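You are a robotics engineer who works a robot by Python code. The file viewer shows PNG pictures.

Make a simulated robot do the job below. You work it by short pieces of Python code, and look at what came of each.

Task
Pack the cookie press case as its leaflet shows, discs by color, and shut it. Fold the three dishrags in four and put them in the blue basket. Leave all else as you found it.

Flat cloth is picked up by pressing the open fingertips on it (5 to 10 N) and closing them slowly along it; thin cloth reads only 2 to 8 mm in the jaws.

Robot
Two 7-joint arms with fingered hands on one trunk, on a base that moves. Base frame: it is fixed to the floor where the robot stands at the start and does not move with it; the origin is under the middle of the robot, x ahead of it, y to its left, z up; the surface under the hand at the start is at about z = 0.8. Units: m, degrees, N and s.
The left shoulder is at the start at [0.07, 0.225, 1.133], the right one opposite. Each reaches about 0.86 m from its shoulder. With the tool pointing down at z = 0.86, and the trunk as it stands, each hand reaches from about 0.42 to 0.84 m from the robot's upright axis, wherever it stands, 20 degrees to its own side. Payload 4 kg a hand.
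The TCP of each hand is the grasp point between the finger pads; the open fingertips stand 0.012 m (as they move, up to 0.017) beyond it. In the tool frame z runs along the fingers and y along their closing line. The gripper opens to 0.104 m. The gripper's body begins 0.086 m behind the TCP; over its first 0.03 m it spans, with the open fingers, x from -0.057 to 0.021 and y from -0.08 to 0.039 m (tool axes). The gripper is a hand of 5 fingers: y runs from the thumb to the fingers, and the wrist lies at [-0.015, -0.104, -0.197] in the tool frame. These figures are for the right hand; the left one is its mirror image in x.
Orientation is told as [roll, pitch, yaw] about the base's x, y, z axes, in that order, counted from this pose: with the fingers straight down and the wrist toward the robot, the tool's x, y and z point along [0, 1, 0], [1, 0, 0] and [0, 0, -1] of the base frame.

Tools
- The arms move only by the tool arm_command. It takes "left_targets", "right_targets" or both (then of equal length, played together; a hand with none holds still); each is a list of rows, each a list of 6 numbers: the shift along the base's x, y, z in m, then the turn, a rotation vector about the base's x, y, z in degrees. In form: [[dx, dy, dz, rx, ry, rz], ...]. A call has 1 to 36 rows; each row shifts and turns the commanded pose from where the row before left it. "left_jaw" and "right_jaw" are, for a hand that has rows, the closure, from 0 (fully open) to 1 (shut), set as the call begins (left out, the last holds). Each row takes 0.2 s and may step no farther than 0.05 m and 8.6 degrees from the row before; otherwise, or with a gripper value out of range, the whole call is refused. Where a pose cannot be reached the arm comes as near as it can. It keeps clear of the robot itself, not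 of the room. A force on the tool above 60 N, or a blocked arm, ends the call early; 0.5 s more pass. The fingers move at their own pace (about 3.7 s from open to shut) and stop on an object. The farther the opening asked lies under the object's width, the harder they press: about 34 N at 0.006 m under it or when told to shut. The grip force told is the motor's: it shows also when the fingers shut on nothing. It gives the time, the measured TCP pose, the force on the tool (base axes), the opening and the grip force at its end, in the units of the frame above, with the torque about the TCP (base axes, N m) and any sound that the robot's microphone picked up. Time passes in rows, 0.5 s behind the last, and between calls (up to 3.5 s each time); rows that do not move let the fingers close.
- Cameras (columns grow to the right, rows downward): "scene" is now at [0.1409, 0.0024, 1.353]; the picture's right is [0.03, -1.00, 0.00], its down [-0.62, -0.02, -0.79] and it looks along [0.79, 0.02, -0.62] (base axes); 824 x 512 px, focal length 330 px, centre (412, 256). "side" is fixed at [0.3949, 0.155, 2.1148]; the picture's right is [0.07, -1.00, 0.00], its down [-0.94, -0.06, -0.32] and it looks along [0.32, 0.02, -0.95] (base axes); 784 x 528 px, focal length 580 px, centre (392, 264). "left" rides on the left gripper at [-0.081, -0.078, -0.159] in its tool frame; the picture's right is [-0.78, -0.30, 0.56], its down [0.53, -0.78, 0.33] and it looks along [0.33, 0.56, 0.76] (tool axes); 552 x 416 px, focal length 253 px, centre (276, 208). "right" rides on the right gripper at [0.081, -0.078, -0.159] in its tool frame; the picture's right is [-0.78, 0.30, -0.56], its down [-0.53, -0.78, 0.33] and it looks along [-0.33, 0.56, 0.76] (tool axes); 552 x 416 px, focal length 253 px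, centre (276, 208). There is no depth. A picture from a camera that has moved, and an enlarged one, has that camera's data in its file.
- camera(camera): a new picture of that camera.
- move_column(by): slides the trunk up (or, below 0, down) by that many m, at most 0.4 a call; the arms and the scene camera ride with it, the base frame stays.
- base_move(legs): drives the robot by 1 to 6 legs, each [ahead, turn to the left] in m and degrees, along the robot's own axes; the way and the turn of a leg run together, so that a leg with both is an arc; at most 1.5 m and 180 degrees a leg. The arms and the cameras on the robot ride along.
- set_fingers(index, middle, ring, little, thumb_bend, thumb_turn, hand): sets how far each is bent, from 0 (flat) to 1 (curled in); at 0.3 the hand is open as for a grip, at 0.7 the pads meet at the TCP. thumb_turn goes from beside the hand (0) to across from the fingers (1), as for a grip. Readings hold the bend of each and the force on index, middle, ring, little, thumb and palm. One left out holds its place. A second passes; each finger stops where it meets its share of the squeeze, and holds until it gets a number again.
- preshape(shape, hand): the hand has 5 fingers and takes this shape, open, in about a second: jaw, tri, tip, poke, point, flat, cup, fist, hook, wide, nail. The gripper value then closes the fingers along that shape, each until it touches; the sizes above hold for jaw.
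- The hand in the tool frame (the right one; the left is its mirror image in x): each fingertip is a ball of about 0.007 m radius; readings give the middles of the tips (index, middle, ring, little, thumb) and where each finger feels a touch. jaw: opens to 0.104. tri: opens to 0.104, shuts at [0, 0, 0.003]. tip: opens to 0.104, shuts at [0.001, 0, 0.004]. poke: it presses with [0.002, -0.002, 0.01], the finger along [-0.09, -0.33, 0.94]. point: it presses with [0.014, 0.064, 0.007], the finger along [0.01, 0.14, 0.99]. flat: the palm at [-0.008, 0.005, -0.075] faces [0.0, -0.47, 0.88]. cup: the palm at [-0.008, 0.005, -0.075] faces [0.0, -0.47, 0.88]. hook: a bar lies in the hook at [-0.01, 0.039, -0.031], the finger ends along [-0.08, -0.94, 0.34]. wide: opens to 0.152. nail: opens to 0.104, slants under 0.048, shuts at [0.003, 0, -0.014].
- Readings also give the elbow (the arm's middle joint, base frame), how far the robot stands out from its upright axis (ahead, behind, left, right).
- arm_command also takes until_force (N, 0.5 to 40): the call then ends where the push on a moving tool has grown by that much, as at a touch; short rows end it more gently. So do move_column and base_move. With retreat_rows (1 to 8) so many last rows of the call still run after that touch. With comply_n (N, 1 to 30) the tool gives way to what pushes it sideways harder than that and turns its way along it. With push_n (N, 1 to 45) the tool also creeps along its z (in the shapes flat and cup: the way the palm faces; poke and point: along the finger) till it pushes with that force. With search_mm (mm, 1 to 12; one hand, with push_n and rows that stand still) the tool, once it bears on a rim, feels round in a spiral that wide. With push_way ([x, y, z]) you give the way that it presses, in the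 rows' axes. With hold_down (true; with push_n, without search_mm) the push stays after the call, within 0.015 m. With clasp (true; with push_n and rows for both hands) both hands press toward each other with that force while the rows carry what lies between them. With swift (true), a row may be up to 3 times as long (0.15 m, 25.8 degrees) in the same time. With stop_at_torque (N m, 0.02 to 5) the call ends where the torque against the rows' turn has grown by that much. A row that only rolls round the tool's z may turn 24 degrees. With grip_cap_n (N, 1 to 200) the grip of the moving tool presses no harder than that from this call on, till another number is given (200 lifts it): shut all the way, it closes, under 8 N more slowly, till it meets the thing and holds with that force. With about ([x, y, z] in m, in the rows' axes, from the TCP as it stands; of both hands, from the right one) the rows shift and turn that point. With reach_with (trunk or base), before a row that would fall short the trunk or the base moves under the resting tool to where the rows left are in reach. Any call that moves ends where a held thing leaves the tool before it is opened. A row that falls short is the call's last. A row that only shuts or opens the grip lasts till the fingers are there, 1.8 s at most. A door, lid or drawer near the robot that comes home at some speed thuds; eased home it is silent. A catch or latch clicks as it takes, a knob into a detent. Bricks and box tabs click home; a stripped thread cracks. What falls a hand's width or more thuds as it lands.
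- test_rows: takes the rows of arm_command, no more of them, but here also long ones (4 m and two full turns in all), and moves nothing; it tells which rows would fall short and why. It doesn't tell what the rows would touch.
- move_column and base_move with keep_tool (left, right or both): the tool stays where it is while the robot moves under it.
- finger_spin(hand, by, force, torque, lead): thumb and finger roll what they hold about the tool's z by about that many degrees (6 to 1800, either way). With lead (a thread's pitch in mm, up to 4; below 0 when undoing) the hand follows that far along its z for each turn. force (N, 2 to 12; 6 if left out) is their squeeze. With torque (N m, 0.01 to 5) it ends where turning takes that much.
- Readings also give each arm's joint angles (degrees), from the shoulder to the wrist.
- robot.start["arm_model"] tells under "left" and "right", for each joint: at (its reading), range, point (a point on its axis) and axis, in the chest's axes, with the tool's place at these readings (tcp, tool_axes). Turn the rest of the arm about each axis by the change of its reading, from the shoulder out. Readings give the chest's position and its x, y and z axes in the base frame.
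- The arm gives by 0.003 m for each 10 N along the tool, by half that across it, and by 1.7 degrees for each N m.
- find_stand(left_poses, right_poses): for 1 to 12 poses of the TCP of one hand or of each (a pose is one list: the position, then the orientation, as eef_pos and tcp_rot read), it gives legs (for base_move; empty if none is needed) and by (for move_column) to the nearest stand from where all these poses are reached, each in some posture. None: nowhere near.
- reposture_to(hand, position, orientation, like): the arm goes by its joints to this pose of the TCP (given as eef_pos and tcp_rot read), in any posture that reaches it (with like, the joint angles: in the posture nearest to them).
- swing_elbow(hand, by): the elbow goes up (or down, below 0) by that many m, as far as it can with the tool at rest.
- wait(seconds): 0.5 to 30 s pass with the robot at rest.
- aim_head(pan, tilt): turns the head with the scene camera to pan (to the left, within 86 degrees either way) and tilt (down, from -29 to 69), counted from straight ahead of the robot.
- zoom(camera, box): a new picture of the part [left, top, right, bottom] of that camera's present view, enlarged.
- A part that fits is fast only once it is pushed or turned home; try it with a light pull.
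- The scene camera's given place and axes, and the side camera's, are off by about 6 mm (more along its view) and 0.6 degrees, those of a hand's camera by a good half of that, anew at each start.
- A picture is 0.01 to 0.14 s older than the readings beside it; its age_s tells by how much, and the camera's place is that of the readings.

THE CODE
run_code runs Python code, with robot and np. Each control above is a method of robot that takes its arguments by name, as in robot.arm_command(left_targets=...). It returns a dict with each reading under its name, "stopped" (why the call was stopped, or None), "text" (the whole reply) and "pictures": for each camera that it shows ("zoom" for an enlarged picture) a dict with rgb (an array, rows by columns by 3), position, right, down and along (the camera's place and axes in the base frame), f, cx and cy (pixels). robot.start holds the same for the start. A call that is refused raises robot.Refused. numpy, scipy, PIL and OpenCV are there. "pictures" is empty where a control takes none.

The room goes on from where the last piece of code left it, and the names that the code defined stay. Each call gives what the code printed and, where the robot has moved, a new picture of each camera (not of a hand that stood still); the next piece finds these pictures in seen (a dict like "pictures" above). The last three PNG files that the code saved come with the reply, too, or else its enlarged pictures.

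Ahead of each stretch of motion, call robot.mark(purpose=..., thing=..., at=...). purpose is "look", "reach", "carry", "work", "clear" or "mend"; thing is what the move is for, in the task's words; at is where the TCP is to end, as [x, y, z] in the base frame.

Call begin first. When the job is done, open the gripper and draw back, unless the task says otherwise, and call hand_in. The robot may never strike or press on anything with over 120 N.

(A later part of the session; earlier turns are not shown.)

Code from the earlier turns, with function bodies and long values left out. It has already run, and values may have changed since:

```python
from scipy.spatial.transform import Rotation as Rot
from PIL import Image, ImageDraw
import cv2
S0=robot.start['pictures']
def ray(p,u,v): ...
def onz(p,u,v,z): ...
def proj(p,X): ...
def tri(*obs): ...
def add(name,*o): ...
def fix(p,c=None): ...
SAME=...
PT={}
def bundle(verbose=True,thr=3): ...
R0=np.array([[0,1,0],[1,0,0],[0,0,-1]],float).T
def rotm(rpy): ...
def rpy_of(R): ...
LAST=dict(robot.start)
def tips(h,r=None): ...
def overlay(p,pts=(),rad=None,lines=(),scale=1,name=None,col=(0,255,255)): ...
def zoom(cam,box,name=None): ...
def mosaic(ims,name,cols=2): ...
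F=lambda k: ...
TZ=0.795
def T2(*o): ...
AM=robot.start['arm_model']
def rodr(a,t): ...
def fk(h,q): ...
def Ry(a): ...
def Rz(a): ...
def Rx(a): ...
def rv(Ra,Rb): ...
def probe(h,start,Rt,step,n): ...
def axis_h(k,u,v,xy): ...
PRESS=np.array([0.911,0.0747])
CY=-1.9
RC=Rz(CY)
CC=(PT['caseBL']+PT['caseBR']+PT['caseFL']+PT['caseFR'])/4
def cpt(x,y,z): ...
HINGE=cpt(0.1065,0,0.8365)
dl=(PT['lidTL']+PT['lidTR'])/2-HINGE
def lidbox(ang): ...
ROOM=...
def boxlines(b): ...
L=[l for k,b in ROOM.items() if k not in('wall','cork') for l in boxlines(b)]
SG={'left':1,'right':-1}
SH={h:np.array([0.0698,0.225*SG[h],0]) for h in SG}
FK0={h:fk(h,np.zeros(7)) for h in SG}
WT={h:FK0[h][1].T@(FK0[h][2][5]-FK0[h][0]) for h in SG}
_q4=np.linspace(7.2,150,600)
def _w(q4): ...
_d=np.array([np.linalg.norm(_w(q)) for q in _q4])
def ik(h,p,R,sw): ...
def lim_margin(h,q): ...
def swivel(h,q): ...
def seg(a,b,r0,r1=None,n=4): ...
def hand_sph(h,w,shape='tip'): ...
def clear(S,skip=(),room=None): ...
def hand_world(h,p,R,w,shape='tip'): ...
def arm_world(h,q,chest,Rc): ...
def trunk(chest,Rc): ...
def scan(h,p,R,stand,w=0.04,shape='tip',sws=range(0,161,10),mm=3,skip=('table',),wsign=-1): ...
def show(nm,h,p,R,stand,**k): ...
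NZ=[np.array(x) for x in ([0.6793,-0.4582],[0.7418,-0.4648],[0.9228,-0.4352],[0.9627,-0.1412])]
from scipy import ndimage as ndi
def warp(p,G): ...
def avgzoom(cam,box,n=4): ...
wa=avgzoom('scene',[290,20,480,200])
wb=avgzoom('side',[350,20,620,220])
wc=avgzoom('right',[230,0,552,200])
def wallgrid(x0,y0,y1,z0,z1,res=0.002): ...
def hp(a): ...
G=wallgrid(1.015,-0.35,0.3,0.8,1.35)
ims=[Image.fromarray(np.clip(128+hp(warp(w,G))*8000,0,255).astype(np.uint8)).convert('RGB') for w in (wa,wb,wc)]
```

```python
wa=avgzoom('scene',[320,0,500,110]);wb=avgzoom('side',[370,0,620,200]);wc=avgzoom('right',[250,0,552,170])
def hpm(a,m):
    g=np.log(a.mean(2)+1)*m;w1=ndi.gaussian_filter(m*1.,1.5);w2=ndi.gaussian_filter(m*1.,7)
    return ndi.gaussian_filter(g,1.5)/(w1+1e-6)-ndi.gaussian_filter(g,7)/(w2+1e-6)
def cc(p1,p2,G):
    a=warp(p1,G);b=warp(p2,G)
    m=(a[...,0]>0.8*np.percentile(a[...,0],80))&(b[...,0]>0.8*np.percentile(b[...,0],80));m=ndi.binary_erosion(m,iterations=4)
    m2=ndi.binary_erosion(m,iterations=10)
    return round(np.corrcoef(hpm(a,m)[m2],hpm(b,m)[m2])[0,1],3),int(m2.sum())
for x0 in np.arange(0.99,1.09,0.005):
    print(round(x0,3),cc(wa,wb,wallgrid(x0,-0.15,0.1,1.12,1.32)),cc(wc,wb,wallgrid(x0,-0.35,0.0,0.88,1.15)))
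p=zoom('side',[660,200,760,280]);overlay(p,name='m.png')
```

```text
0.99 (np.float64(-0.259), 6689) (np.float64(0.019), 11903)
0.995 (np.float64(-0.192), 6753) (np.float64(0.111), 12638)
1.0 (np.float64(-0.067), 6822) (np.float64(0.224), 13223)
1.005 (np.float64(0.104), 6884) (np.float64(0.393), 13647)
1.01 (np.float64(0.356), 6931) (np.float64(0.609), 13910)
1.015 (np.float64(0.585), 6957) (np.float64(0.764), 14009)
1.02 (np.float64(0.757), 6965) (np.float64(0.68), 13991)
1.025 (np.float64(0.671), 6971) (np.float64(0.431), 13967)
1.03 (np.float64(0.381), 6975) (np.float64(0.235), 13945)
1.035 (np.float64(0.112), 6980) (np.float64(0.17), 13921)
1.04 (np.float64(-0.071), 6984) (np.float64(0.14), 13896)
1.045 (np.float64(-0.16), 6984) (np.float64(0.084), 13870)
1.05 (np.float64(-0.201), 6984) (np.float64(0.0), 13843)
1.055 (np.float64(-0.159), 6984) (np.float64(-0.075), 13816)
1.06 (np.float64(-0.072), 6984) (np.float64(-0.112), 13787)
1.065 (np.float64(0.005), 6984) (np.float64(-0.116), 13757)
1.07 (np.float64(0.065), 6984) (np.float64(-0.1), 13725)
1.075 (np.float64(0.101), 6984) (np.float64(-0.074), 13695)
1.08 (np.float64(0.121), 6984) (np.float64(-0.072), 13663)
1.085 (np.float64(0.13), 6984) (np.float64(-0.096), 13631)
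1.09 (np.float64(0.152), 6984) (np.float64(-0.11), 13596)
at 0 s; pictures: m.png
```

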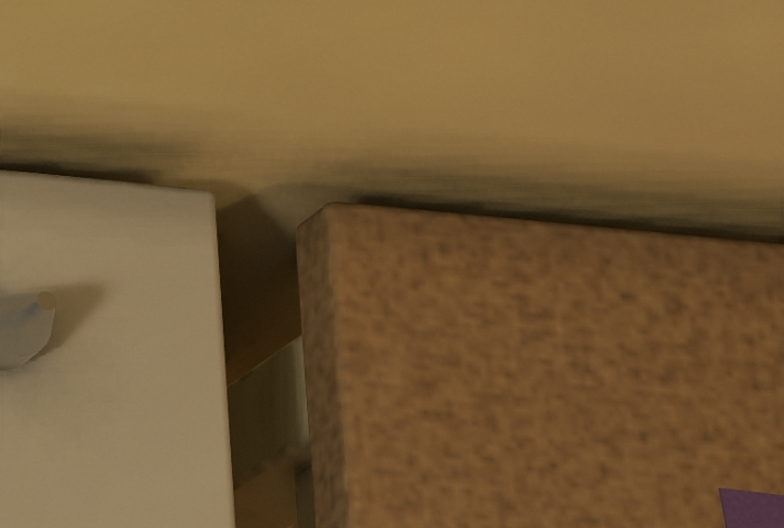

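```python
ROOM['wall']=(np.array([1.119,0,1.2]),Rz(-1.9),np.array([0.1,2,1.2]))
ROOM['postR']=(np.array([0.99,0.262,0.94]),Rz(0),np.array([0.02,0.012,0.15]));ROOM['postL']=(np.array([1.0,0.69,0.94]),Rz(0),np.array([0.02,0.012,0.15]))
PEG=[PT['peg%d'%i][:2] for i in (1,2,3,4)]
def ori(yaw,tilt=0,pitch=0): return Rz(yaw)@Rx(-tilt)@Ry(-pitch)@R0
for st in ([0.28,0,0,1.133],[0.33,0,0,1.133],[0.33,0,0,1.2],[0.36,0,0,1.2],[0.36,0,0,1.26]):
    print('---',st)
    show('n0',"right",[*NZ[0],0.809],ori(0),st)
    show('n2',"right",[*NZ[2],0.809],ori(0),st)
    for y,t in ((45,10),(60,15),(75,20)): show('n3 %d'%y,"right",[*NZ[3],0.809],ori(y,t),st)
    for y in (0,45,70):
        show('p0 %d'%y,"right",[*PEG[0],0.817],ori(y),st);show('p3 %d'%y,"right",[*PEG[3],0.817],ori(y),st)
```

```text
--- [0.28, 0, 0, 1.133]
n0 hand (0.0383, 'cork', 15) self 0.2745 0:-32 10:-28 20:-17 30:2 40:32 50:66 60:99 70:129 80:163 90:169 90:169 100:169 110:169 120:169 130:169 140:169 150:169 160:169 q4=119
n2 hand (0.0286, 'wall', 3) self 0.4542 0:48 10:51 20:59 30:71 40:88 50:110 60:134 70:144 80:144 90:144 100:144 110:144 120:144 130:144 q4=74
n3 45 hand (-0.0009, 'wall', 15) self 0.3898 0:-41 10:-18 20:4 30:22 40:37 50:50 60:57 70:63 80:66 90:70 100:72 110:75 120:77 130:79 q4=72
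n3 60 hand (0.0002, 'wall', 15) self 0.3783 0:-34 10:-12 20:10 30:28 40:43 50:56 60:64 70:69 80:73 90:76 100:78 110:80 120:82 130:83 q4=71
n3 75 hand (0.005, 'wall', 15) self 0.3773 0:-26 10:-4 20:18 30:36 40:51 50:64 60:72 70:77 80:81 90:83 100:85 110:85 120:85 130:85 q4=69
p0 0 hand (-0.0008, 'cB', 2) self -0.0165 90:-26 100:-17 q4=120
p3 0 hand (-0.0009, 'cB', 2) self -0.0216  
p0 45 hand (-0.006, 'cL', 2) self -0.0134 0:-52 10:-49 20:-42 30:-25 40:-3 50:-18 60:-36 70:-50 80:-56 90:-32 100:-1 110:24 120:24 130:24 q4=130
p3 45 hand (-0.0035, 'cB', 15) self -0.0185  
p0 70 hand (-0.0094, 'cL', 1) self -0.0024 0:-50 10:-45 20:-40 30:-17 40:9 50:-8 60:-22 70:-33 80:-42 90:-37 100:-8 110:14 120:32 130:47 140:59 150:66 q4=129
p3 70 hand (-0.0035, 'cB', 15) self -0.0074  
--- [0.33, 0, 0, 1.133]
n0 hand (0.0383, 'cork', 15) self 0.2462 0:-38 10:-34 20:-23 30:-4 40:25 50:61 60:99 60:99 70:131 70:131 80:163 80:163 90:169 100:169 110:169 120:169 130:169 140:169 150:169 160:169 160:169 q4=126
n2 hand (0.0286, 'wall', 3) self 0.4099 0:21 10:24 20:33 30:47 40:67 50:92 60:117 70:144 80:144 90:144 100:144 110:144 120:144 140:144 150:144 160:144 q4=87
n3 45 hand (-0.0009, 'wall', 15) self 0.3398 0:-40 10:-9 20:17 30:28 40:40 50:59 60:78 70:85 80:88 90:91 100:94 110:95 120:95 130:95 q4=87
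n3 60 hand (0.0002, 'wall', 15) self 0.3283 0:-34 10:-3 20:20 30:28 40:40 50:61 60:84 70:91 80:91 90:91 100:91 110:91 120:91 130:91 q4=86
n3 75 hand (0.005, 'wall', 15) self 0.3277 0:-27 10:4 20:19 30:27 40:41 50:62 60:84 70:85 80:85 90:85 100:85 110:85 120:85 130:85 q4=84
p0 0 hand (-0.0008, 'cB', 2) self -0.0665  
p3 0 hand (-0.0009, 'cB', 2) self -0.0716  
p0 45 hand (-0.006, 'cL', 2) self -0.0485 0:-56 10:-45 20:-42 30:-34 40:-36 50:-60 60:-62 70:-64 80:-68 90:-39 100:-26 110:-26 q4=133
p3 45 hand (-0.0035, 'cB', 15) self -0.0685  
p0 70 hand (-0.0094, 'cL', 1) self -0.0524 0:-52 10:-52 20:-41 30:-21 40:-25 50:-47 60:-57 70:-63 80:-59 90:-40 100:-20 110:2 120:16 130:16 q4=134
p3 70 hand (-0.0035, 'cB', 15) self -0.0574  
--- [0.33, 0, 0, 1.2]
n0 hand (0.0383, 'cork', 15) self 0.2471 0:9 10:27 20:37 30:54 40:81 50:112 60:141 70:169 80:169 90:169 110:169 120:169 130:169 140:169 150:169 150:169 160:169 q4=119
n2 hand (0.0286, 'wall', 3) self 0.4104 0:66 10:76 20:84 30:97 40:115 50:137 60:144 70:144 80:144 90:144 100:144 110:144 120:144 130:144 q4=81
n3 45 hand (-0.0009, 'wall', 15) self 0.3419 0:-40 10:-14 20:8 30:27 40:44 50:56 60:66 70:74 80:82 90:88 100:93 110:95 120:95 130:95 q4=81
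n3 60 hand (0.0002, 'wall', 15) self 0.3318 0:-34 10:-8 20:14 30:33 40:51 50:63 60:73 70:81 80:88 90:91 100:91 110:91 120:91 130:91 q4=79
n3 75 hand (0.005, 'wall', 15) self 0.3329 0:-26 10:-1 20:22 30:41 40:58 50:71 60:81 70:85 80:85 90:85 100:85 110:85 120:85 130:85 q4=78
p0 0 hand (-0.0008, 'cB', 2) self -0.056 0:-56 q4=116
p3 0 hand (-0.0009, 'cB', 2) self -0.056  
p0 45 hand (-0.006, 'cL', 2) self -0.0254 0:-36 10:-30 20:-26 30:-26 40:-26 50:-32 60:-54 70:-69 80:-44 90:-26 100:-26 110:-26 q4=127
p3 45 hand (-0.0035, 'cB', 15) self -0.0305  
p0 70 hand (-0.0094, 'cL', 1) self -0.009 0:-9 10:-1 20:8 30:16 40:5 50:-18 60:-38 70:-53 80:-44 90:-23 100:-6 110:10 120:16 q4=127
p3 70 hand (-0.0035, 'cB', 15) self -0.009  
--- [0.36, 0, 0, 1.2]
n0 hand (0.0383, 'cork', 15) self 0.2334 0:-2 10:22 20:36 30:53 40:78 50:110 60:140 70:169 80:169 90:169 100:169 110:169 120:169 130:169 140:169 150:169 160:169 160:169 q4=122
n2 hand (0.0286, 'wall', 3) self 0.3844 0:56 10:64 20:72 30:86 40:105 50:129 60:144 70:144 80:144 90:144 100:144 110:144 120:144 q4=88
n3 45 hand (-0.0009, 'wall', 15) self 0.3121 0:-39 10:-11 20:14 30:35 40:54 50:66 60:77 70:85 80:92 90:95 100:95 110:95 120:95 130:95 q4=89
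n3 60 hand (0.0002, 'wall', 15) self 0.3021 0:-34 10:-6 20:20 30:41 40:60 50:73 60:84 70:91 80:91 90:91 100:91 110:91 120:91 130:91 q4=87
n3 75 hand (0.005, 'wall', 15) self 0.3037 0:-27 10:1 20:28 30:49 40:67 50:81 60:85 70:85 80:85 90:85 100:85 110:85 120:85 130:85 q4=86
p0 0 hand (-0.0008, 'cB', 2) self -0.056  
p3 0 hand (-0.0009, 'cB', 2) self -0.056  
p0 45 hand (-0.006, 'cL', 2) self -0.0554 0:-56 10:-56 20:-56 30:-56 40:-56 50:-58 60:-61 70:-66 80:-56 90:-56 100:-56 q4=128
p3 45 hand (-0.0035, 'cB', 15) self -0.0541  
p0 70 hand (-0.0094, 'cL', 1) self -0.014 0:-26 10:-21 20:-16 30:-14 40:-20 50:-44 60:-56 70:-60 80:-44 90:-30 100:-14 110:-14 120:-14 q4=129
p3 70 hand (-0.0035, 'cB', 15) self -0.0181  
--- [0.36, 0, 0, 1.26]
n0 hand (0.0383, 'cork', 15) self 0.2451 0:45 10:55 20:79 30:109 40:131 50:154 60:169 70:169 80:169 90:169 100:169 110:169 130:169 140:169 150:169 160:169 q4=114
n2 hand (0.0286, 'wall', 3) self 0.3919 0:62 10:94 20:122 30:136 40:144 50:144 60:144 70:144 80:144 90:144 100:144 110:144 120:144 130:144 q4=80
n3 45 hand (-0.0009, 'wall', 15) self 0.3241 0:-38 10:-17 20:5 30:25 40:41 50:54 60:66 70:77 80:87 90:95 100:95 110:95 120:95 130:95 q4=81
n3 60 hand (0.0002, 'wall', 15) self 0.3164 0:-33 10:-10 20:11 30:31 40:48 50:61 60:72 70:83 80:91 90:91 100:91 110:91 120:91 130:91 q4=80
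n3 75 hand (0.005, 'wall', 15) self 0.32 0:-26 10:-1 20:19 30:38 40:56 50:69 60:80 70:85 80:85 90:85 100:85 110:85 120:85 q4=78
p0 0 hand (-0.0008, 'cB', 2) self 0.004 0:4 10:4 q4=109
p3 0 hand (-0.0009, 'cB', 2) self 0.004 0:4 10:4 20:4 q4=132
p0 45 hand (-0.006, 'cL', 2) self 0.004 0:4 10:4 20:4 30:4 40:-8 50:-37 60:-58 70:-42 80:-21 90:-7 100:-11 q4=120
p3 45 hand (-0.0035, 'cB', 15) self 0.004 0:4 0:4 10:4 20:4 30:4 40:4 50:4 60:1 70:-2 q4=138
p0 70 hand (-0.0094, 'cL', 1) self 0.0119 0:11 10:11 20:12 30:12 40:5 50:-21 60:-44 70:-40 80:-25 90:-13 100:1 110:12 q4=121
p3 70 hand (-0.0035, 'cB', 15) self 0.0098 0:10 10:10 20:10 20:10 30:10 40:10 50:10 60:10 70:10 80:10 90:10 q4=137
at 0 s; pictures: none, as the robot has not moved
```

```python
SLOT={'blue':cpt(0,0,0)}
def mid(a,b): return (PT[a]+PT[b])/2
ex=RC[:,0]
SLOT={'blue':mid('bluBL','bluBR'),'white':mid('whtBL','whtBR'),'red':mid('redBL','redBR'),'yellow':mid('yelBL','yelBR'),'green':mid('grnBL','grnBR')}
SLOT['black']=2*SLOT['white']-SLOT['blue']
print('slot depth',onz(F('a_sd'),281,281,0.8218)-onz(F('a_sd'),284,239,0.8218),onz(F('a_sd'),269,432,0.8218)-onz(F('a_sd'),273,390,0.8218), onz(F('a_sc'),341,239,0.8218)-PT['whtBL'])
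for st in ([0.18,0,0,1.133],[0.2,0,0,1.133],[0.2,0,0,1.19],[0.22,0,0,1.19]):
    print('---',st)
    show('n0',"right",[*NZ[0],0.809],ori(0),st)
    show('n2',"right",[*NZ[2],0.809],ori(0),st)
    for y,t in ((45,20),(60,20),(75,20)): show('n3 %d'%y,"right",[*NZ[3],0.809],ori(y,t),st)
    for y,t in ((0,0),(30,0),(30,20),(70,20)):
        show('p0 %d %d'%(y,t),"right",[*PEG[0],0.817],ori(y,t),st);show('p3 %d %d'%(y,t),"right",[*PEG[3],0.817],ori(y,t),st)
```

```text
slot depth [-0.0147  0.0004  0.    ] [-0.0143  0.0007  0.    ] [-0.0107  0.0003  0.0001]
--- [0.18, 0, 0, 1.133]
n0 hand (0.0383, 'cork', 15) self 0.3451 0:-10 10:-6 20:5 30:26 40:52 50:82 60:106 70:135 80:166 90:169 100:169 110:169 120:169 130:169 140:169 150:169 q4=103
n2 hand (0.0286, 'wall', 3) self 0.5457 0:109 10:120 20:131 30:141 40:144 50:144 60:144 70:144 80:144 90:144 100:144 110:144 120:144 130:144 140:144 q4=33
n3 45 hand (-0.0048, 'bkB', 20) self 0.4723 0:-58 10:-48 20:-39 30:-30 40:-25 50:-20 60:-16 70:-13 80:-12 90:-10 100:-9 110:-6 120:-4 130:-2 140:1 q4=38
n3 60 hand (0.0013, 'bkB', 20) self 0.4679 0:-40 10:-33 20:-26 30:-20 40:-14 50:-9 60:-6 70:-4 80:-2 90:-1 100:0 110:1 120:2 130:2 q4=30
n3 75 hand (0.005, 'wall', 15) self 0.4767  
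p0 0 0 hand (-0.0008, 'cB', 2) self 0.0835 0:-10 10:-29 70:26 80:22 90:24 100:45 110:78 120:83 130:83 q4=112
p3 0 0 hand (-0.0009, 'cB', 2) self 0.0784 0:-2 10:-13 60:78 70:78 80:78 90:78 100:78 110:78 120:78 130:78 140:78 150:78 q4=137
p0 30 0 hand (-0.0032, 'cL', 2) self 0.091 0:-15 10:-35 20:-52 30:-26 40:2 50:33 60:49 70:38 80:31 90:27 100:42 110:72 120:95 130:105 140:105 q4=118
p3 30 0 hand (-0.0017, 'cB', 15) self 0.0858 0:10 10:-2 20:-20 30:-10 40:16 50:48 60:86 70:100 80:100 90:100 100:100 110:100 120:100 130:100 q4=139
p0 30 20 hand (-0.0099, 'cL', 2) self 0.0708 0:-6 10:-25 20:-45 30:-20 60:40 70:29 80:24 90:26 100:45 110:70 120:70 q4=111
p3 30 20 hand (0.0113, 'cB', 3) self 0.0594 0:-7 10:-9 20:-29 30:-10 40:16 50:47 60:65 70:65 80:65 90:65 100:65 110:65 120:65 130:65 140:65 150:65 q4=137
p0 70 20 hand (-0.0103, 'cL', 1) self 0.0479 0:-12 10:-30 20:-36 30:-20 40:5 50:34 60:56 70:44 80:37 90:33 100:42 110:68 120:91 130:102 140:102 150:102 q4=121
p3 70 20 hand (0.0113, 'lid', 15) self 0.0428 0:11 10:9 20:-6 30:-9 40:15 50:47 60:83 70:96 80:96 90:96 100:96 110:97 120:97 130:97 q4=140
--- [0.2, 0, 0, 1.133]
n0 hand (0.0383, 'cork', 15) self 0.3298 0:-15 10:-12 20:-1 30:20 40:47 50:78 60:103 70:133 80:165 90:169 100:169 110:169 120:169 130:169 140:169 150:169 q4=107
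n2 hand (0.0286, 'wall', 3) self 0.5272 0:103 10:118 20:125 30:132 40:142 50:144 60:144 70:144 80:144 90:144 100:144 110:144 120:144 130:144 q4=45
n3 45 hand (-0.0048, 'bkB', 20) self 0.4523 0:-58 10:-44 20:-32 30:-20 40:-12 50:-6 60:-0 70:4 80:6 90:7 100:9 110:11 120:14 130:16 140:19 q4=49
n3 60 hand (0.0013, 'bkB', 20) self 0.4479 0:-40 10:-29 20:-18 30:-7 40:2 50:9 60:14 70:17 80:19 90:20 100:22 110:23 120:24 130:24 q4=43
n3 75 hand (0.005, 'wall', 15) self 0.4568 0:-26 10:-17 20:-10 30:-4 40:2 50:7 60:11 70:14 80:16 90:18 100:19 110:20 120:20 q4=30
p0 0 0 hand (-0.0008, 'cB', 2) self 0.0635 0:-19 80:4 90:7 100:34 110:63 120:63 q4=114
p3 0 0 hand (-0.0009, 'cB', 2) self 0.0584 0:-14 10:-24 70:58 80:58 90:58 100:58 110:58 120:58 130:58 140:58 150:58 q4=140
p0 30 0 hand (-0.0032, 'cL', 2) self 0.071 0:-25 10:-44 20:-50 30:-28 40:-1 50:30 60:30 70:19 80:10 90:6 100:29 110:61 120:85 130:85 140:85 q4=121
p3 30 0 hand (-0.0017, 'cB', 15) self 0.0658  
p0 30 20 hand (-0.0099, 'cL', 2) self 0.0508 0:-16 10:-37 20:-34 70:12 80:7 90:10 100:34 110:50 120:50 q4=113
p3 30 20 hand (0.0113, 'cB', 3) self 0.0394 0:-20 10:-22 20:-29 30:-10 60:45 70:45 80:45 90:45 100:45 110:45 120:45 130:45 140:45 150:45 q4=139
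p0 70 20 hand (-0.0103, 'cL', 1) self 0.0279 0:-22 10:-42 20:-39 30:-22 40:3 50:32 60:38 70:26 80:18 90:12 100:28 110:58 120:82 130:82 140:82 q4=123
p3 70 20 hand (0.0113, 'lid', 15) self 0.0228  
--- [0.2, 0, 0, 1.19]
n0 hand (0.0383, 'cork', 15) self 0.33 0:31 10:35 20:47 30:67 40:91 50:116 60:139 70:163 80:169 90:169 100:169 110:169 130:169 140:169 150:169 160:169 q4=102
n2 hand (0.0286, 'wall', 3) self 0.5273 0:108 10:120 20:132 30:142 40:144 50:144 60:144 70:144 80:144 90:144 100:144 110:144 120:144 130:144 140:144 q4=36
n3 45 hand (-0.0048, 'bkB', 20) self 0.455 0:-57 10:-47 20:-36 30:-30 40:-24 50:-18 60:-13 70:-9 80:-5 90:-0 100:4 110:9 120:13 130:17 140:20 q4=41
n3 60 hand (0.0013, 'bkB', 20) self 0.4506 0:-40 10:-32 20:-24 30:-16 40:-9 50:-5 60:-1 70:3 80:7 90:10 100:13 110:16 120:18 130:20 q4=33
n3 75 hand (0.005, 'wall', 15) self 0.4595  
p0 0 0 hand (-0.0008, 'cB', 2) self 0.0635 0:16 10:-5 20:-2 30:15 40:37 50:62 60:43 70:29 80:22 90:29 100:56 110:63 120:63 q4=109
p3 0 0 hand (-0.0009, 'cB', 2) self 0.0584 0:0 10:10 20:22 30:34 40:47 50:58 60:58 70:58 80:58 90:58 100:58 110:58 120:58 130:58 q4=133
p0 30 0 hand (-0.0032, 'cL', 2) self 0.0711 0:20 10:-6 20:-0 30:22 40:45 50:71 60:56 70:41 80:27 90:26 100:50 110:73 120:85 130:85 q4=116
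p3 30 0 hand (-0.0017, 'cB', 15) self 0.0659 0:9 10:22 20:36 30:48 40:61 50:70 60:76 70:80 80:80 90:80 100:80 110:80 120:80 q4=136
p0 30 20 hand (-0.0099, 'cL', 2) self 0.0508 0:13 10:-4 20:-2 30:14 40:36 50:50 60:46 70:32 80:25 90:31 100:50 110:50 q4=108
p3 30 20 hand (0.0113, 'cB', 3) self 0.0457 0:-4 10:6 20:16 30:28 40:40 50:45 60:45 70:45 80:45 90:45 100:45 110:45 120:45 130:45 q4=133
p0 70 20 hand (-0.0103, 'cL', 1) self 0.0436 0:24 10:3 20:6 30:25 40:47 50:71 60:63 70:47 80:34 90:29 100:46 110:69 120:82 130:82 140:82 q4=118
p3 70 20 hand (0.0113, 'lid', 15) self 0.0399 0:11 10:25 20:39 30:50 40:60 50:69 60:73 70:76 80:76 90:76 100:77 110:77 120:77 q4=137
--- [0.22, 0, 0, 1.19]
n0 hand (0.0383, 'cork', 15) self 0.3152 0:27 10:30 20:42 30:62 40:87 50:114 60:137 70:162 80:169 90:169 100:169 110:169 120:169 130:169 140:169 150:169 160:169 q4=105
n2 hand (0.0286, 'wall', 3) self 0.5089 0:101 10:118 20:135 30:144 40:144 50:144 60:144 70:144 80:144 90:144 100:144 110:144 120:144 130:144 140:144 q4=47
n3 45 hand (-0.0048, 'bkB', 20) self 0.4352 0:-57 10:-43 20:-30 30:-21 40:-13 50:-5 60:1 70:6 80:10 90:15 100:20 110:25 120:29 130:33 140:37 q4=51
n3 60 hand (0.0013, 'bkB', 20) self 0.4307 0:-40 10:-28 20:-16 30:-5 40:4 50:10 60:15 70:20 80:24 90:28 100:32 110:35 120:38 130:40 q4=46
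n3 75 hand (0.005, 'wall', 15) self 0.4397 0:-26 10:-17 20:-8 30:-1 40:6 50:12 60:18 70:23 80:27 90:31 100:34 110:37 120:39 q4=34
p0 0 0 hand (-0.0008, 'cB', 2) self 0.0435 0:7 10:-13 20:-3 30:13 60:25 70:11 80:4 90:17 100:43 110:43 q4=111
p3 0 0 hand (-0.0009, 'cB', 2) self 0.0384 0:-12 10:-3 20:8 30:21 40:34 50:38 60:38 70:38 80:38 90:38 100:38 110:38 120:38 130:38 q4=136
p0 30 0 hand (-0.0032, 'cL', 2) self 0.0511 0:11 10:-14 20:-0 30:21 40:44 50:58 60:38 70:21 80:6 90:11 100:40 110:65 120:65 130:65 q4=118
p3 30 0 hand (-0.0017, 'cB', 15) self 0.0459 0:-3 10:11 20:26 30:36 40:46 50:54 60:59 70:60 80:60 90:60 100:60 110:60 120:60 q4=138
p0 30 20 hand (-0.0099, 'cL', 2) self 0.0308 0:2 10:-12 20:-3 30:13 40:30 50:30 60:28 70:15 80:8 90:18 100:30 110:30 q4=110
p3 30 20 hand (0.0113, 'cB', 3) self 0.0257 0:-12 10:-6 20:4 30:15 40:25 50:25 60:25 70:25 80:25 90:25 100:25 110:25 120:25 130:25 q4=135
p0 70 20 hand (-0.0103, 'cL', 1) self 0.0301 0:15 10:-4 20:6 30:24 40:45 50:62 60:45 70:28 80:14 90:12 100:36 110:60 120:62 130:62 q4=120
p3 70 20 hand (0.0113, 'lid', 15) self 0.0273 0:3 10:16 20:26 30:36 40:46 50:51 60:56 70:56 80:56 90:56 100:57 110:57 120:57 q4=139
at 0 s; pictures: none, as the robot has not moved
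```

```python
from scipy.spatial.transform import Slerp
def upd(r,quiet=False):
    for k,v in r.items():
        if k not in('pictures','text'): LAST[k]=v
    LAST['text']=r['text']
    if r.get('stopped'): print('STOPPED:',r['stopped'])
    for l in r['text'].split('\n'):
        if any(w in l.lower() for w in('sound','short','click','thud','heard','slip','left the')): print('>>',l)
    return r
def pose(h): return np.array(LAST[h+'_eef_pos'],float),rotm(LAST[h+'_tcp_rot'])
def stand(): b=LAST['robot x, y, heading'];return [LAST['chest position'][0],LAST['chest position'][1],b[2],LAST['chest position'][2]]
def st(h):
    q=np.array(LAST[h+'_joint angles'])
    print(h,'p',LAST[h+'_eef_pos'],'rot',LAST[h+'_tcp_rot'],'F',LAST[h+'_force'],'w',LAST[h+'_width'],'g',LAST[h+'_gripper_force'],'ff',LAST[h+'_finger forces'],'\n   q',q.tolist(),'sw %.0f'%swivel(h,q),'t',LAST['time'],'stand',stand())
def dense(wps,blend=0.06):
    """wps: [(p,R),...]; rounded corners; returns dense positions and rotations"""
    P=[np.array(w[0],float) for w in wps];Rs=Rot.from_matrix([w[1] for w in wps]);n=len(P)
    sl=Slerp(np.arange(n),Rs);pts=[];us=[]
    L=[max(np.linalg.norm(P[i+1]-P[i]),1e-6) for i in range(n-1)]
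    bl=blend if hasattr(blend,'__len__') else [blend]*n
    def at(u): i=min(int(u),n-2);return P[i]+(P[i+1]-P[i])*(u-i)
    u0=0
    for i in range(1,n-1):
        a=min(bl[i]/L[i-1],0.5 if i>1 else 0.7);b=min(bl[i]/L[i],0.5 if i<n-2 else 0.7)
        for u in np.linspace(u0,i-a,40,endpoint=False): pts.append(at(u));us.append(u)
        for t in np.linspace(0,1,30,endpoint=False):
            pts.append((1-t)**2*at(i-a)+2*t*(1-t)*P[i]+t*t*at(i+b));us.append((1-t)**2*(i-a)+2*t*(1-t)*i+t*t*(i+b))
        u0=i+b
    for u in np.linspace(u0,n-1,40): pts.append(at(u));us.append(u)
    return np.array(pts),sl(np.clip(us,0,n-1))
def sample(wps,v=0.042,w=7.5,blend=0.06,n=None,ease=(1,1)):
    P,Rs=dense(wps,blend)
    ds=np.maximum(np.linalg.norm(np.diff(P,axis=0),axis=1)/v,np.degrees((Rs[1:]*Rs[:-1].inv()).magnitude())/w)+1e-9
    s=np.concatenate([[0],np.cumsum(ds)]);T=s[-1]
    def prof(n):
        k=np.ones(n)
        for i,f in enumerate((0.35,0.7)):
            if ease[0] and i<n: k[i]=min(k[i],f)
            if ease[1] and i<n: k[n-1-i]=min(k[n-1-i],f)
        return k
    if n is None:
        n=1
        while prof(n).sum()<T: n+=1
    k=prof(n);tt=np.cumsum(k)/k.sum()*T;tt=np.clip(tt,0,T)
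    Pn=np.array([np.interp(tt,s,P[:,j]) for j in range(3)]).T
    Rn=Slerp(s,Rs)(tt).as_matrix()
    return [(Pn[i],Rn[i]) for i in range(n)]
def torows(p0,R0_,poses):
    rows=[]
    for p,R in poses:
        rows.append([float(x) for x in np.concatenate([p-p0,rv(R0_,R)])]);p0,R0_=p,R
    return rows
def plan(h,wps,start=None,**k):
    s=start or pose(h);ps=sample([s]+[(np.array(p,float),R) for p,R in wps],**k);return ps,torows(*s,ps)
def check(h,ps,w=0.045,shape='tip',sw=None,skip=('table',),extra=None):
    S=stand();chest=np.array([S[0],S[1],S[3]]);Rc=Rz(S[2]);hb=(9,);ab={}
    sws=sw or (50,70,90)
    for i,(p,R) in enumerate(ps):
        H=hand_world(h,p,R,w,shape)
        if extra is not None: E=np.array(extra,float);E[:,:3]=E[:,:3]@R.T+p;H=np.vstack([H,E])
        c=clear(H,skip)
        if c[0]<hb[0]: hb=c+(i,)
        for s_ in sws:
            qs=ik(h,Rc.T@(p-chest),Rc.T@R,s_)
            if not qs: ab[s_]=(-9,'reach',i);continue
            c=clear(arm_world(h,qs[0],chest,Rc))
            if c[0]<ab.get(s_,(9,))[0]: ab[s_]=c[:2]+(i,)
    print(h,len(ps),'rows; hand',hb,'arm',ab)
def test(h,rows):
    r=robot.test_rows(**{h+'_targets':rows});t=r['text'].split('\n')[0];print('test:',t);return 'every row' in t
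def jawv(w): return float(np.clip(1-w/0.104,0,1))
def run(h,rows,jaw=None,**k):
    a={h+'_targets':rows}
    if jaw is not None: a[h+'_jaw']=jaw
    r=upd(robot.arm_command(**a,**k));st(h);return r
robot.mark(purpose="reach",thing="nozzle",at=[*NZ[0],0.809])
upd(robot.move_column(by=0.055))
r=upd(robot.base_move(legs=[[0.23,0]]))
r=upd(robot.preshape(shape='tip',hand='right'))
print(r['text'])
```

```text
time: 4.3
left_eef_pos: [0.6576, 0.2415, 1.0731]
left_tcp_rot: [0.0, 0.0, 0.0]
left_force: [-0.9, 0.5, -2.0]
left_ft_torque: [0.0, -0.26, -0.03]
left_width: 0.1037
left_gripper_force: 0.1
left_shape: jaw
left_bend: [0.3, 0.3, 0.3, 0.3, 0.3, 0.97]
left_finger forces: [0.1, 0.0, 0.0, 0.0, 0.0, 0.0]
left_fingertips: [[-0.0061, 0.0583, 0.0026], [0.0109, 0.059, 0.0038], [0.0268, 0.06, 0.0005], [0.0432, 0.0574, -0.0186], [0.0005, -0.0589, 0.0023]]
left_joint angles: [57.9, 59.4, -32.3, 137.9, 64.6, -105.5, 58.5]
left_elbow: [0.46, 0.504, 1.107]
right_eef_pos: [0.7338, -0.0768, 1.1481]
right_tcp_rot: [0.0, 0.1, 0.0]
right_force: [0.9, 1.4, -0.3]
right_ft_torque: [-0.25, 0.09, -0.29]
right_width: 0.103
right_gripper_force: 0.1
right_shape: tip
right_bend: [0.31, 0.9, 0.92, 0.92, 0.3, 0.97]
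right_finger forces: [0.0, 0.1, 0.1, 0.1, 0.0, 0.0]
right_fingertips: [[0.0008, 0.0581, 0.003], [-0.0096, -0.0041, -0.0424], [-0.0253, -0.0077, -0.0499], [-0.0361, -0.0095, -0.0551], [0.0005, -0.0593, 0.0022]]
right_joint angles: [104.9, 32.8, -77.3, 112.7, 73.1, -97.3, 76.8]
right_elbow: [0.578, -0.387, 1.265]
trunk travel left (down, up): [-0.682, 0.258]
robot x, y, heading: [0.2344, 0.0031, 0.0]
stands out: [0.57, 0.27, 0.58, 0.46]
chest position: [0.231, 0.0001, 1.1868]
chest axes: [[1.0, -0.0001, -0.0001], [0.0001, 1.0, -0.0001], [0.0001, 0.0001, 1.0]]
head pan, tilt: [1.5, 38.2]
at 4 s; pictures: scene, right, left, side
```

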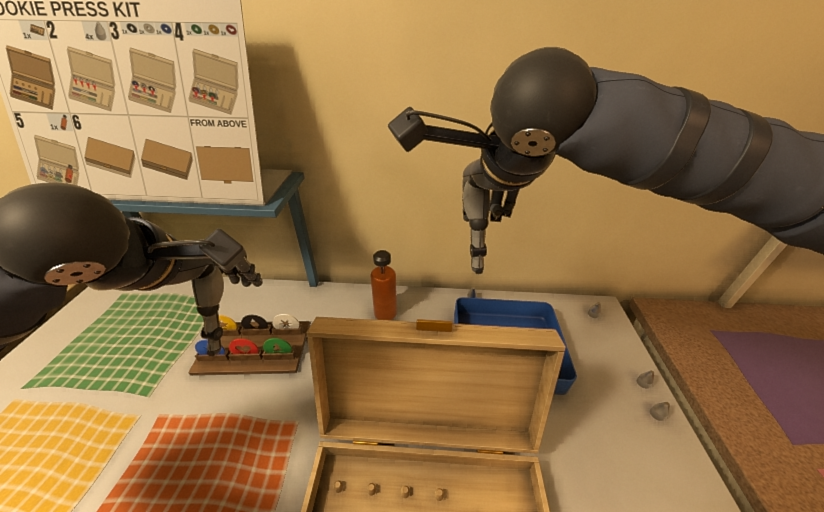

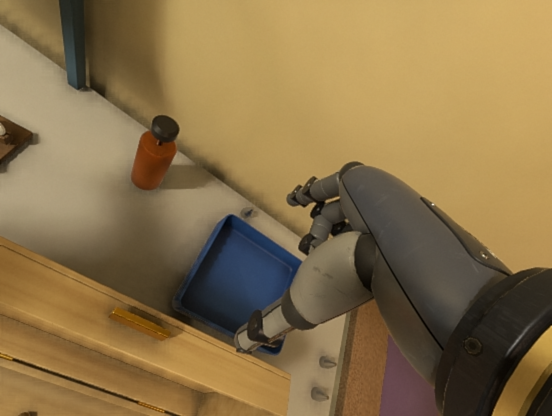

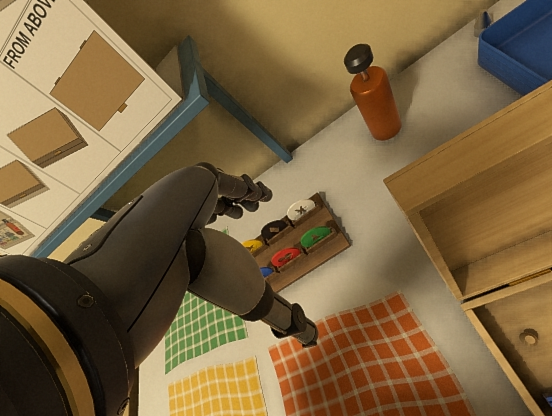

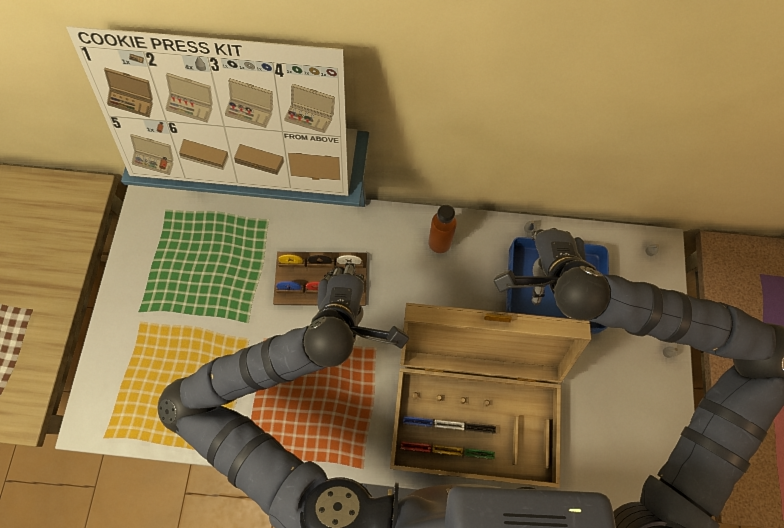

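```python
def circ(c,r,n=24,R=np.eye(3)): return [np.array(c)+R@np.array([r*np.cos(a),r*np.sin(a),0]) for a in np.linspace(0,2*np.pi,n+1)]
def nozl(xy,z=TZ): return [circ([*xy,z],0.0145),circ([*xy,z+0.0413],0.004)]
def look(cam,X,half=0.05,name=None):
    p=dict(robot.camera(camera=cam)['pictures'][cam]);p['cam']=cam;q=fix(p);u,v=proj(q,X)
    H,W=p['rgb'].shape[:2];d=(np.array(X)-q['position'])@q['along'];hv=max(half*q['f']/d,H/12);hu=hv*W/H
    hv=min(hv,H/2);hu=min(hu,W/2)
    u=np.clip(u,hu,W-hu);v=np.clip(v,hv,H-hv)
    return zoom(cam,[u-hu,v-hv,u+hu,v+hv],name)
LN=[l for x in NZ for l in nozl(x)]+[circ([*g,0.8184],0.004) for g in PEG]
a=look('scene',[0.71,-0.46,0.81],name='s1_n01');b=look('scene',[*NZ[2],0.81],name='s1_n2');c=look('right',[*NZ[3],0.81],name='r1_n3');d=look('scene',[0.537,0.035,0.81],0.06,name='s1_peg')
mosaic([overlay(p,lines=LN) for p in (a,b,c,d)],'m.png')
```

```text
at 4 s; pictures: m.png
```

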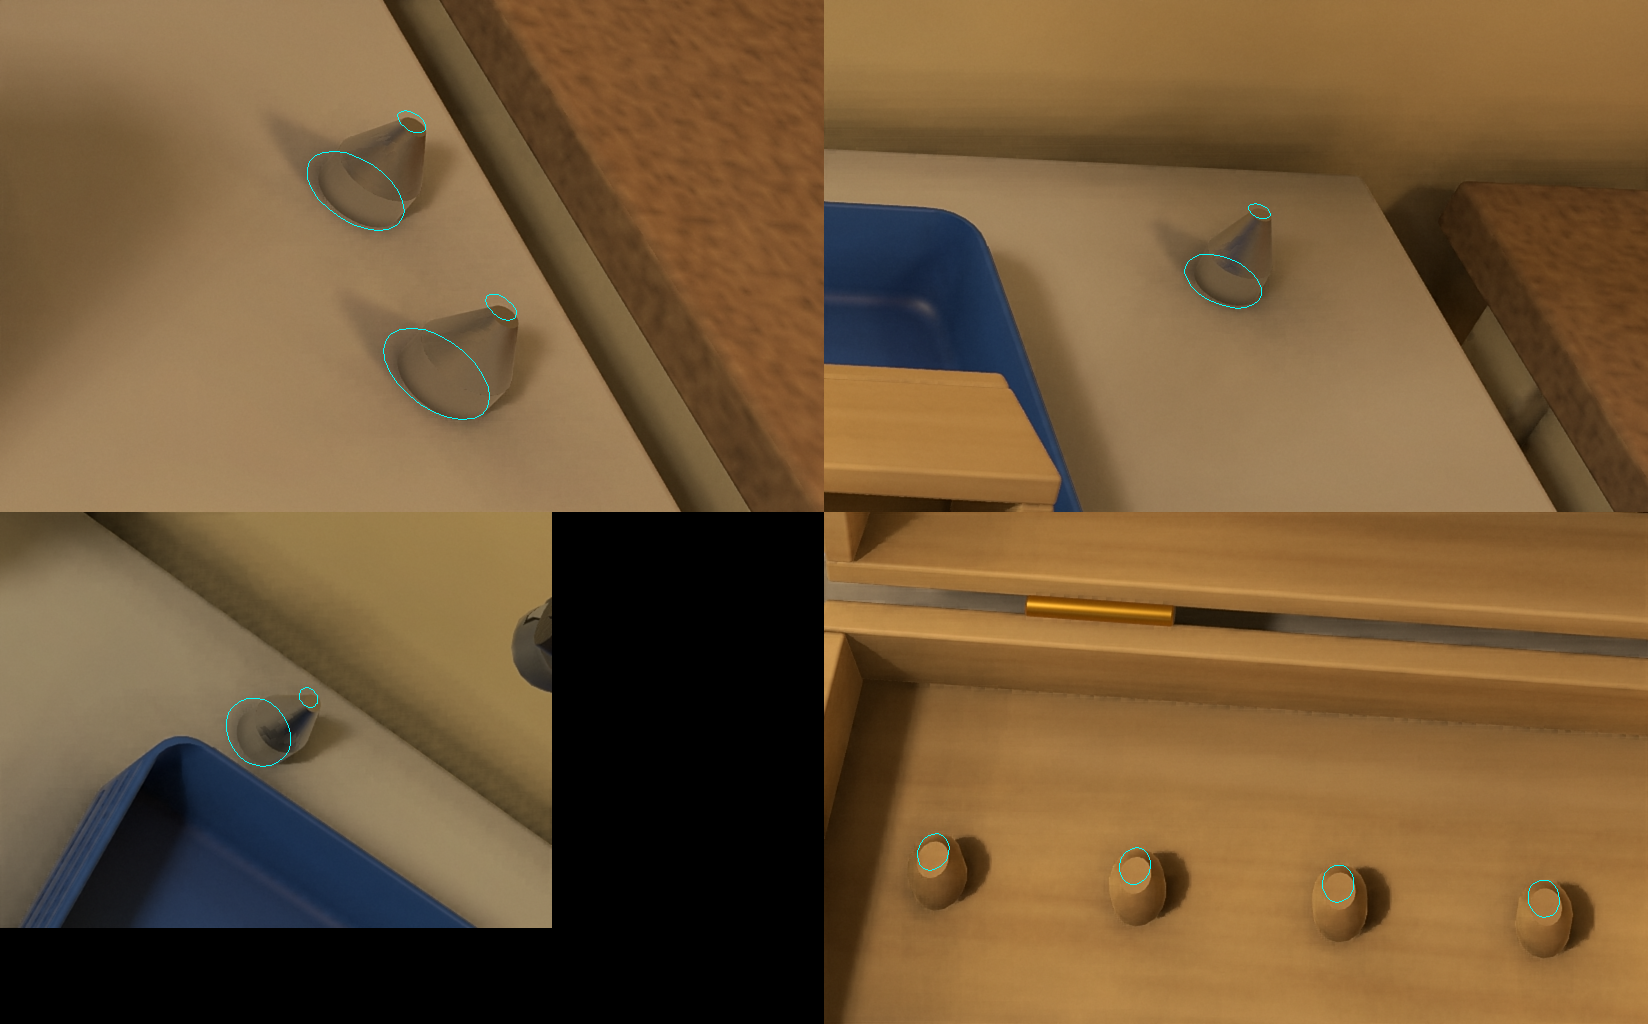

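```python
add('n_mid',('s1_n01',414,125));add('n_near',('s1_n01',505,313));add('n_far',('s1_n2',1260-824,212))
add('n_back',('r1_n3',310,700-512),('noz_sd',192,66));SAME[5].append('n_back')
for i,(u,v) in enumerate([(933,856),(1135,871),(1338,887),(1544,902)]): add('peg%d'%(i+1),('s1_peg',u-824,v-512))
bundle(False)
for n in ('n_near','n_mid','n_far','n_back','peg1','peg2','peg3','peg4','orFL','tabBR'): print(n,PT[n])
NZ=[PT[n][:2] for n in ('n_near','n_mid','n_far','n_back')];PEG=[PT['peg%d'%i][:2] for i in (1,2,3,4)]
# refine the model of the pinch shape: the other three fingers are curled in
_old=hand_sph
def hand_sph(h,w,shape='tip'):
    if shape!='tip': return _old(h,w,shape)
    y=w/2+0.007;k=w/0.104;S=[]
    kn=[0.008,0.028+0.024*k,-0.033]
    S+=seg([0.001,y,0.003],kn,0.0075,0.0105)+seg(kn,[0.011,0.026,-0.078],0.0105,0.012,n=3)
    for x,tp in ((-0.011,[-0.0096,-0.004,-0.042]),(-0.029,[-0.025,-0.008,-0.05]),(-0.046,[-0.036,-0.01,-0.055])):
        kn=[x,tp[1]+0.033,tp[2]+0.008];S+=seg(tp,kn,0.008,0.011,3)+seg(kn,[x,0.026,-0.078],0.011,0.012,3)
    kn=[0,-0.03-0.022*k,-0.04]
    S+=seg([0,-y,0.003],kn,0.008,0.011)+seg(kn,[0,-0.04,-0.10],0.013,0.02)
    for x in (0.002,-0.036): S+=seg([x,0.016,-0.09],[x*0.6-0.006,-0.05,-0.135],0.022,0.026)
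    S+=seg([-0.015,-0.05,-0.15],[-0.015,-0.104,-0.197],0.036,0.042,n=3)
    S+=[[0.086,-0.085,-0.17,0.022]]+seg([0.07,-0.085,-0.17],[0.02,-0.085,-0.17],0.012,n=3)
    S=np.array(S)
    if h=='left': S[:,0]*=-1
    return S
Rg=ori(-25)
ps,rows=plan('right',[([0.715,-0.33,1.10],ori(-10)),([*NZ[0],0.93],Rg),([*NZ[0],0.865],Rg)],blend=0.1)
check('right',ps,w=0.08)
if test('right',rows):
    robot.mark(purpose="reach",thing="nozzle",at=[*NZ[0],0.809])
    run('right',rows,jaw=jawv(0.046))
    print(LAST['right_fingertips'])
    a=look('right',[*NZ[0],0.835],0.06,name='r2');b=look('scene',[*NZ[0],0.86],0.08)
    mosaic([overlay(p,tips('right'),0.007,lines=[l for x in NZ for l in nozl(x)]) for p in (a,b)],'m.png')
```

```text
rms 0.4613956807875302
scene [ 0.0029  0.0017 -0.0065 -0.3788  0.2392 -0.5317]
side [-0.0001  0.0009  0.0016  0.1271 -0.0041 -0.0916]
left [ 0.0011 -0.0012 -0.0038  0.4244 -0.0466 -0.0046]
right [-0.0024 -0.0024  0.0006  0.1144 -0.0572  0.2665]
n_near [ 0.677  -0.4556  0.8394]
n_mid [ 0.7397 -0.4622  0.8395]
n_far [ 0.9206 -0.4333  0.8395]
n_back [ 0.9606 -0.141   0.8395]
peg1 [0.5398 0.1125 0.8205]
peg2 [0.5383 0.0606 0.8204]
peg3 [0.5362 0.0087 0.8205]
peg4 [ 0.5347 -0.0434  0.8205]
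orFL [0.3827 0.4747 0.7981]
tabBR [ 0.9854 -0.5186  0.798 ]
right 15 rows; hand (0.0763, 'lid', 25, 4) arm {50: (0.0921, 'lid', 0), 70: (0.1679, 'lid', 0), 90: (0.1904, 'lid', 14)}
test: every row is in reach
right p [0.6765, -0.4559, 0.8645] rot [0.0, 0.0, -24.9] F [1.0, 1.2, 0.0] w 0.0461 g 0.1 ff [0.1, 0.0, 0.0, 0.1, 0.0, 0.1] 
   q [68.0, 90.2, -92.3, 118.5, 39.3, -52.6, 75.2] sw 104 t 7.8 stand [0.2309, -0.0001, 0.0, 1.186]
[[0.0001, 0.03, 0.0043], [-0.0095, -0.0037, -0.0471], [-0.0252, -0.0071, -0.0548], [-0.0371, -0.0076, -0.0609], [-0.0004, -0.0298, 0.0027]]
at 8 s; pictures: scene, right, side, m.png
```

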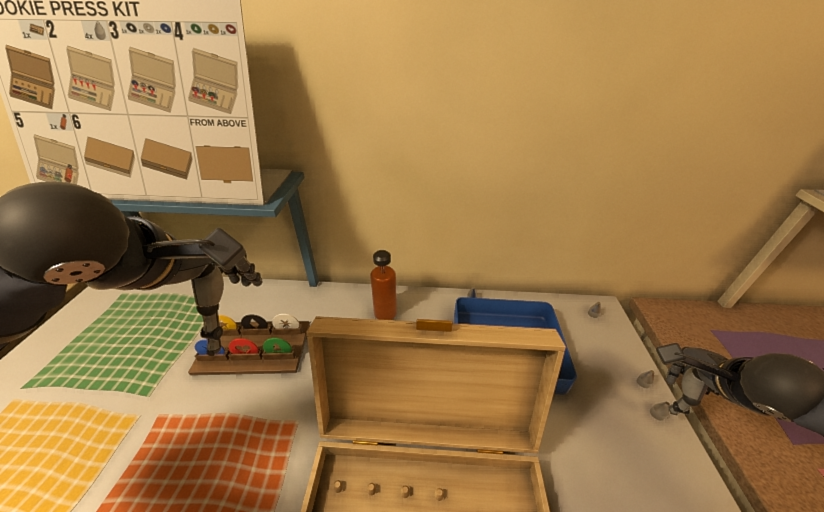

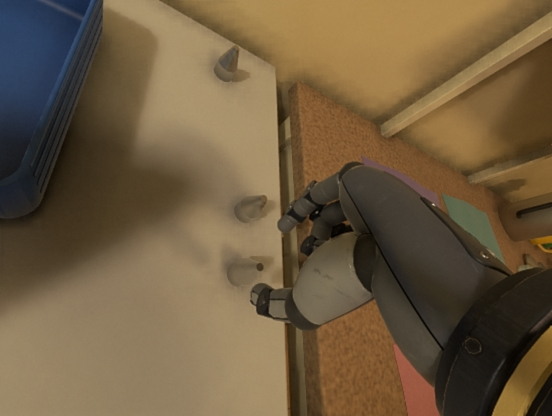

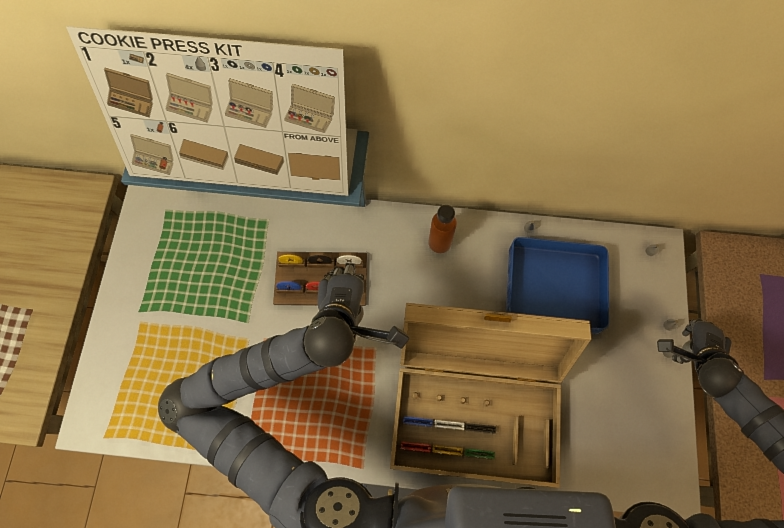

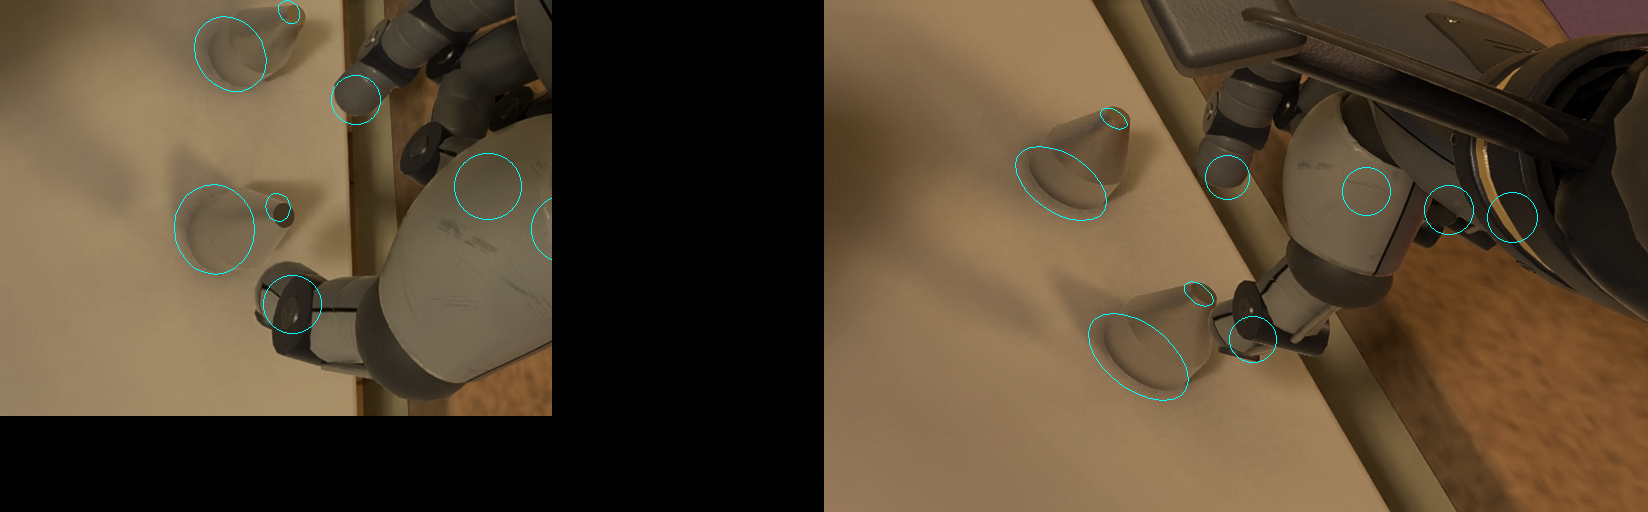

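```python
a=zoom('right',[215,180,325,325],'r2a');b=zoom('right',[190,30,282,100],'r2b');c=zoom('scene',[630,355,730,425],'s2');d=zoom('right',[225,250,317,325],'r2c')
mosaic([overlay(p,tips('right'),0.007) for p in (a,b,c,d)],'m.png')
```

```text
at 8 s; pictures: m.png
```

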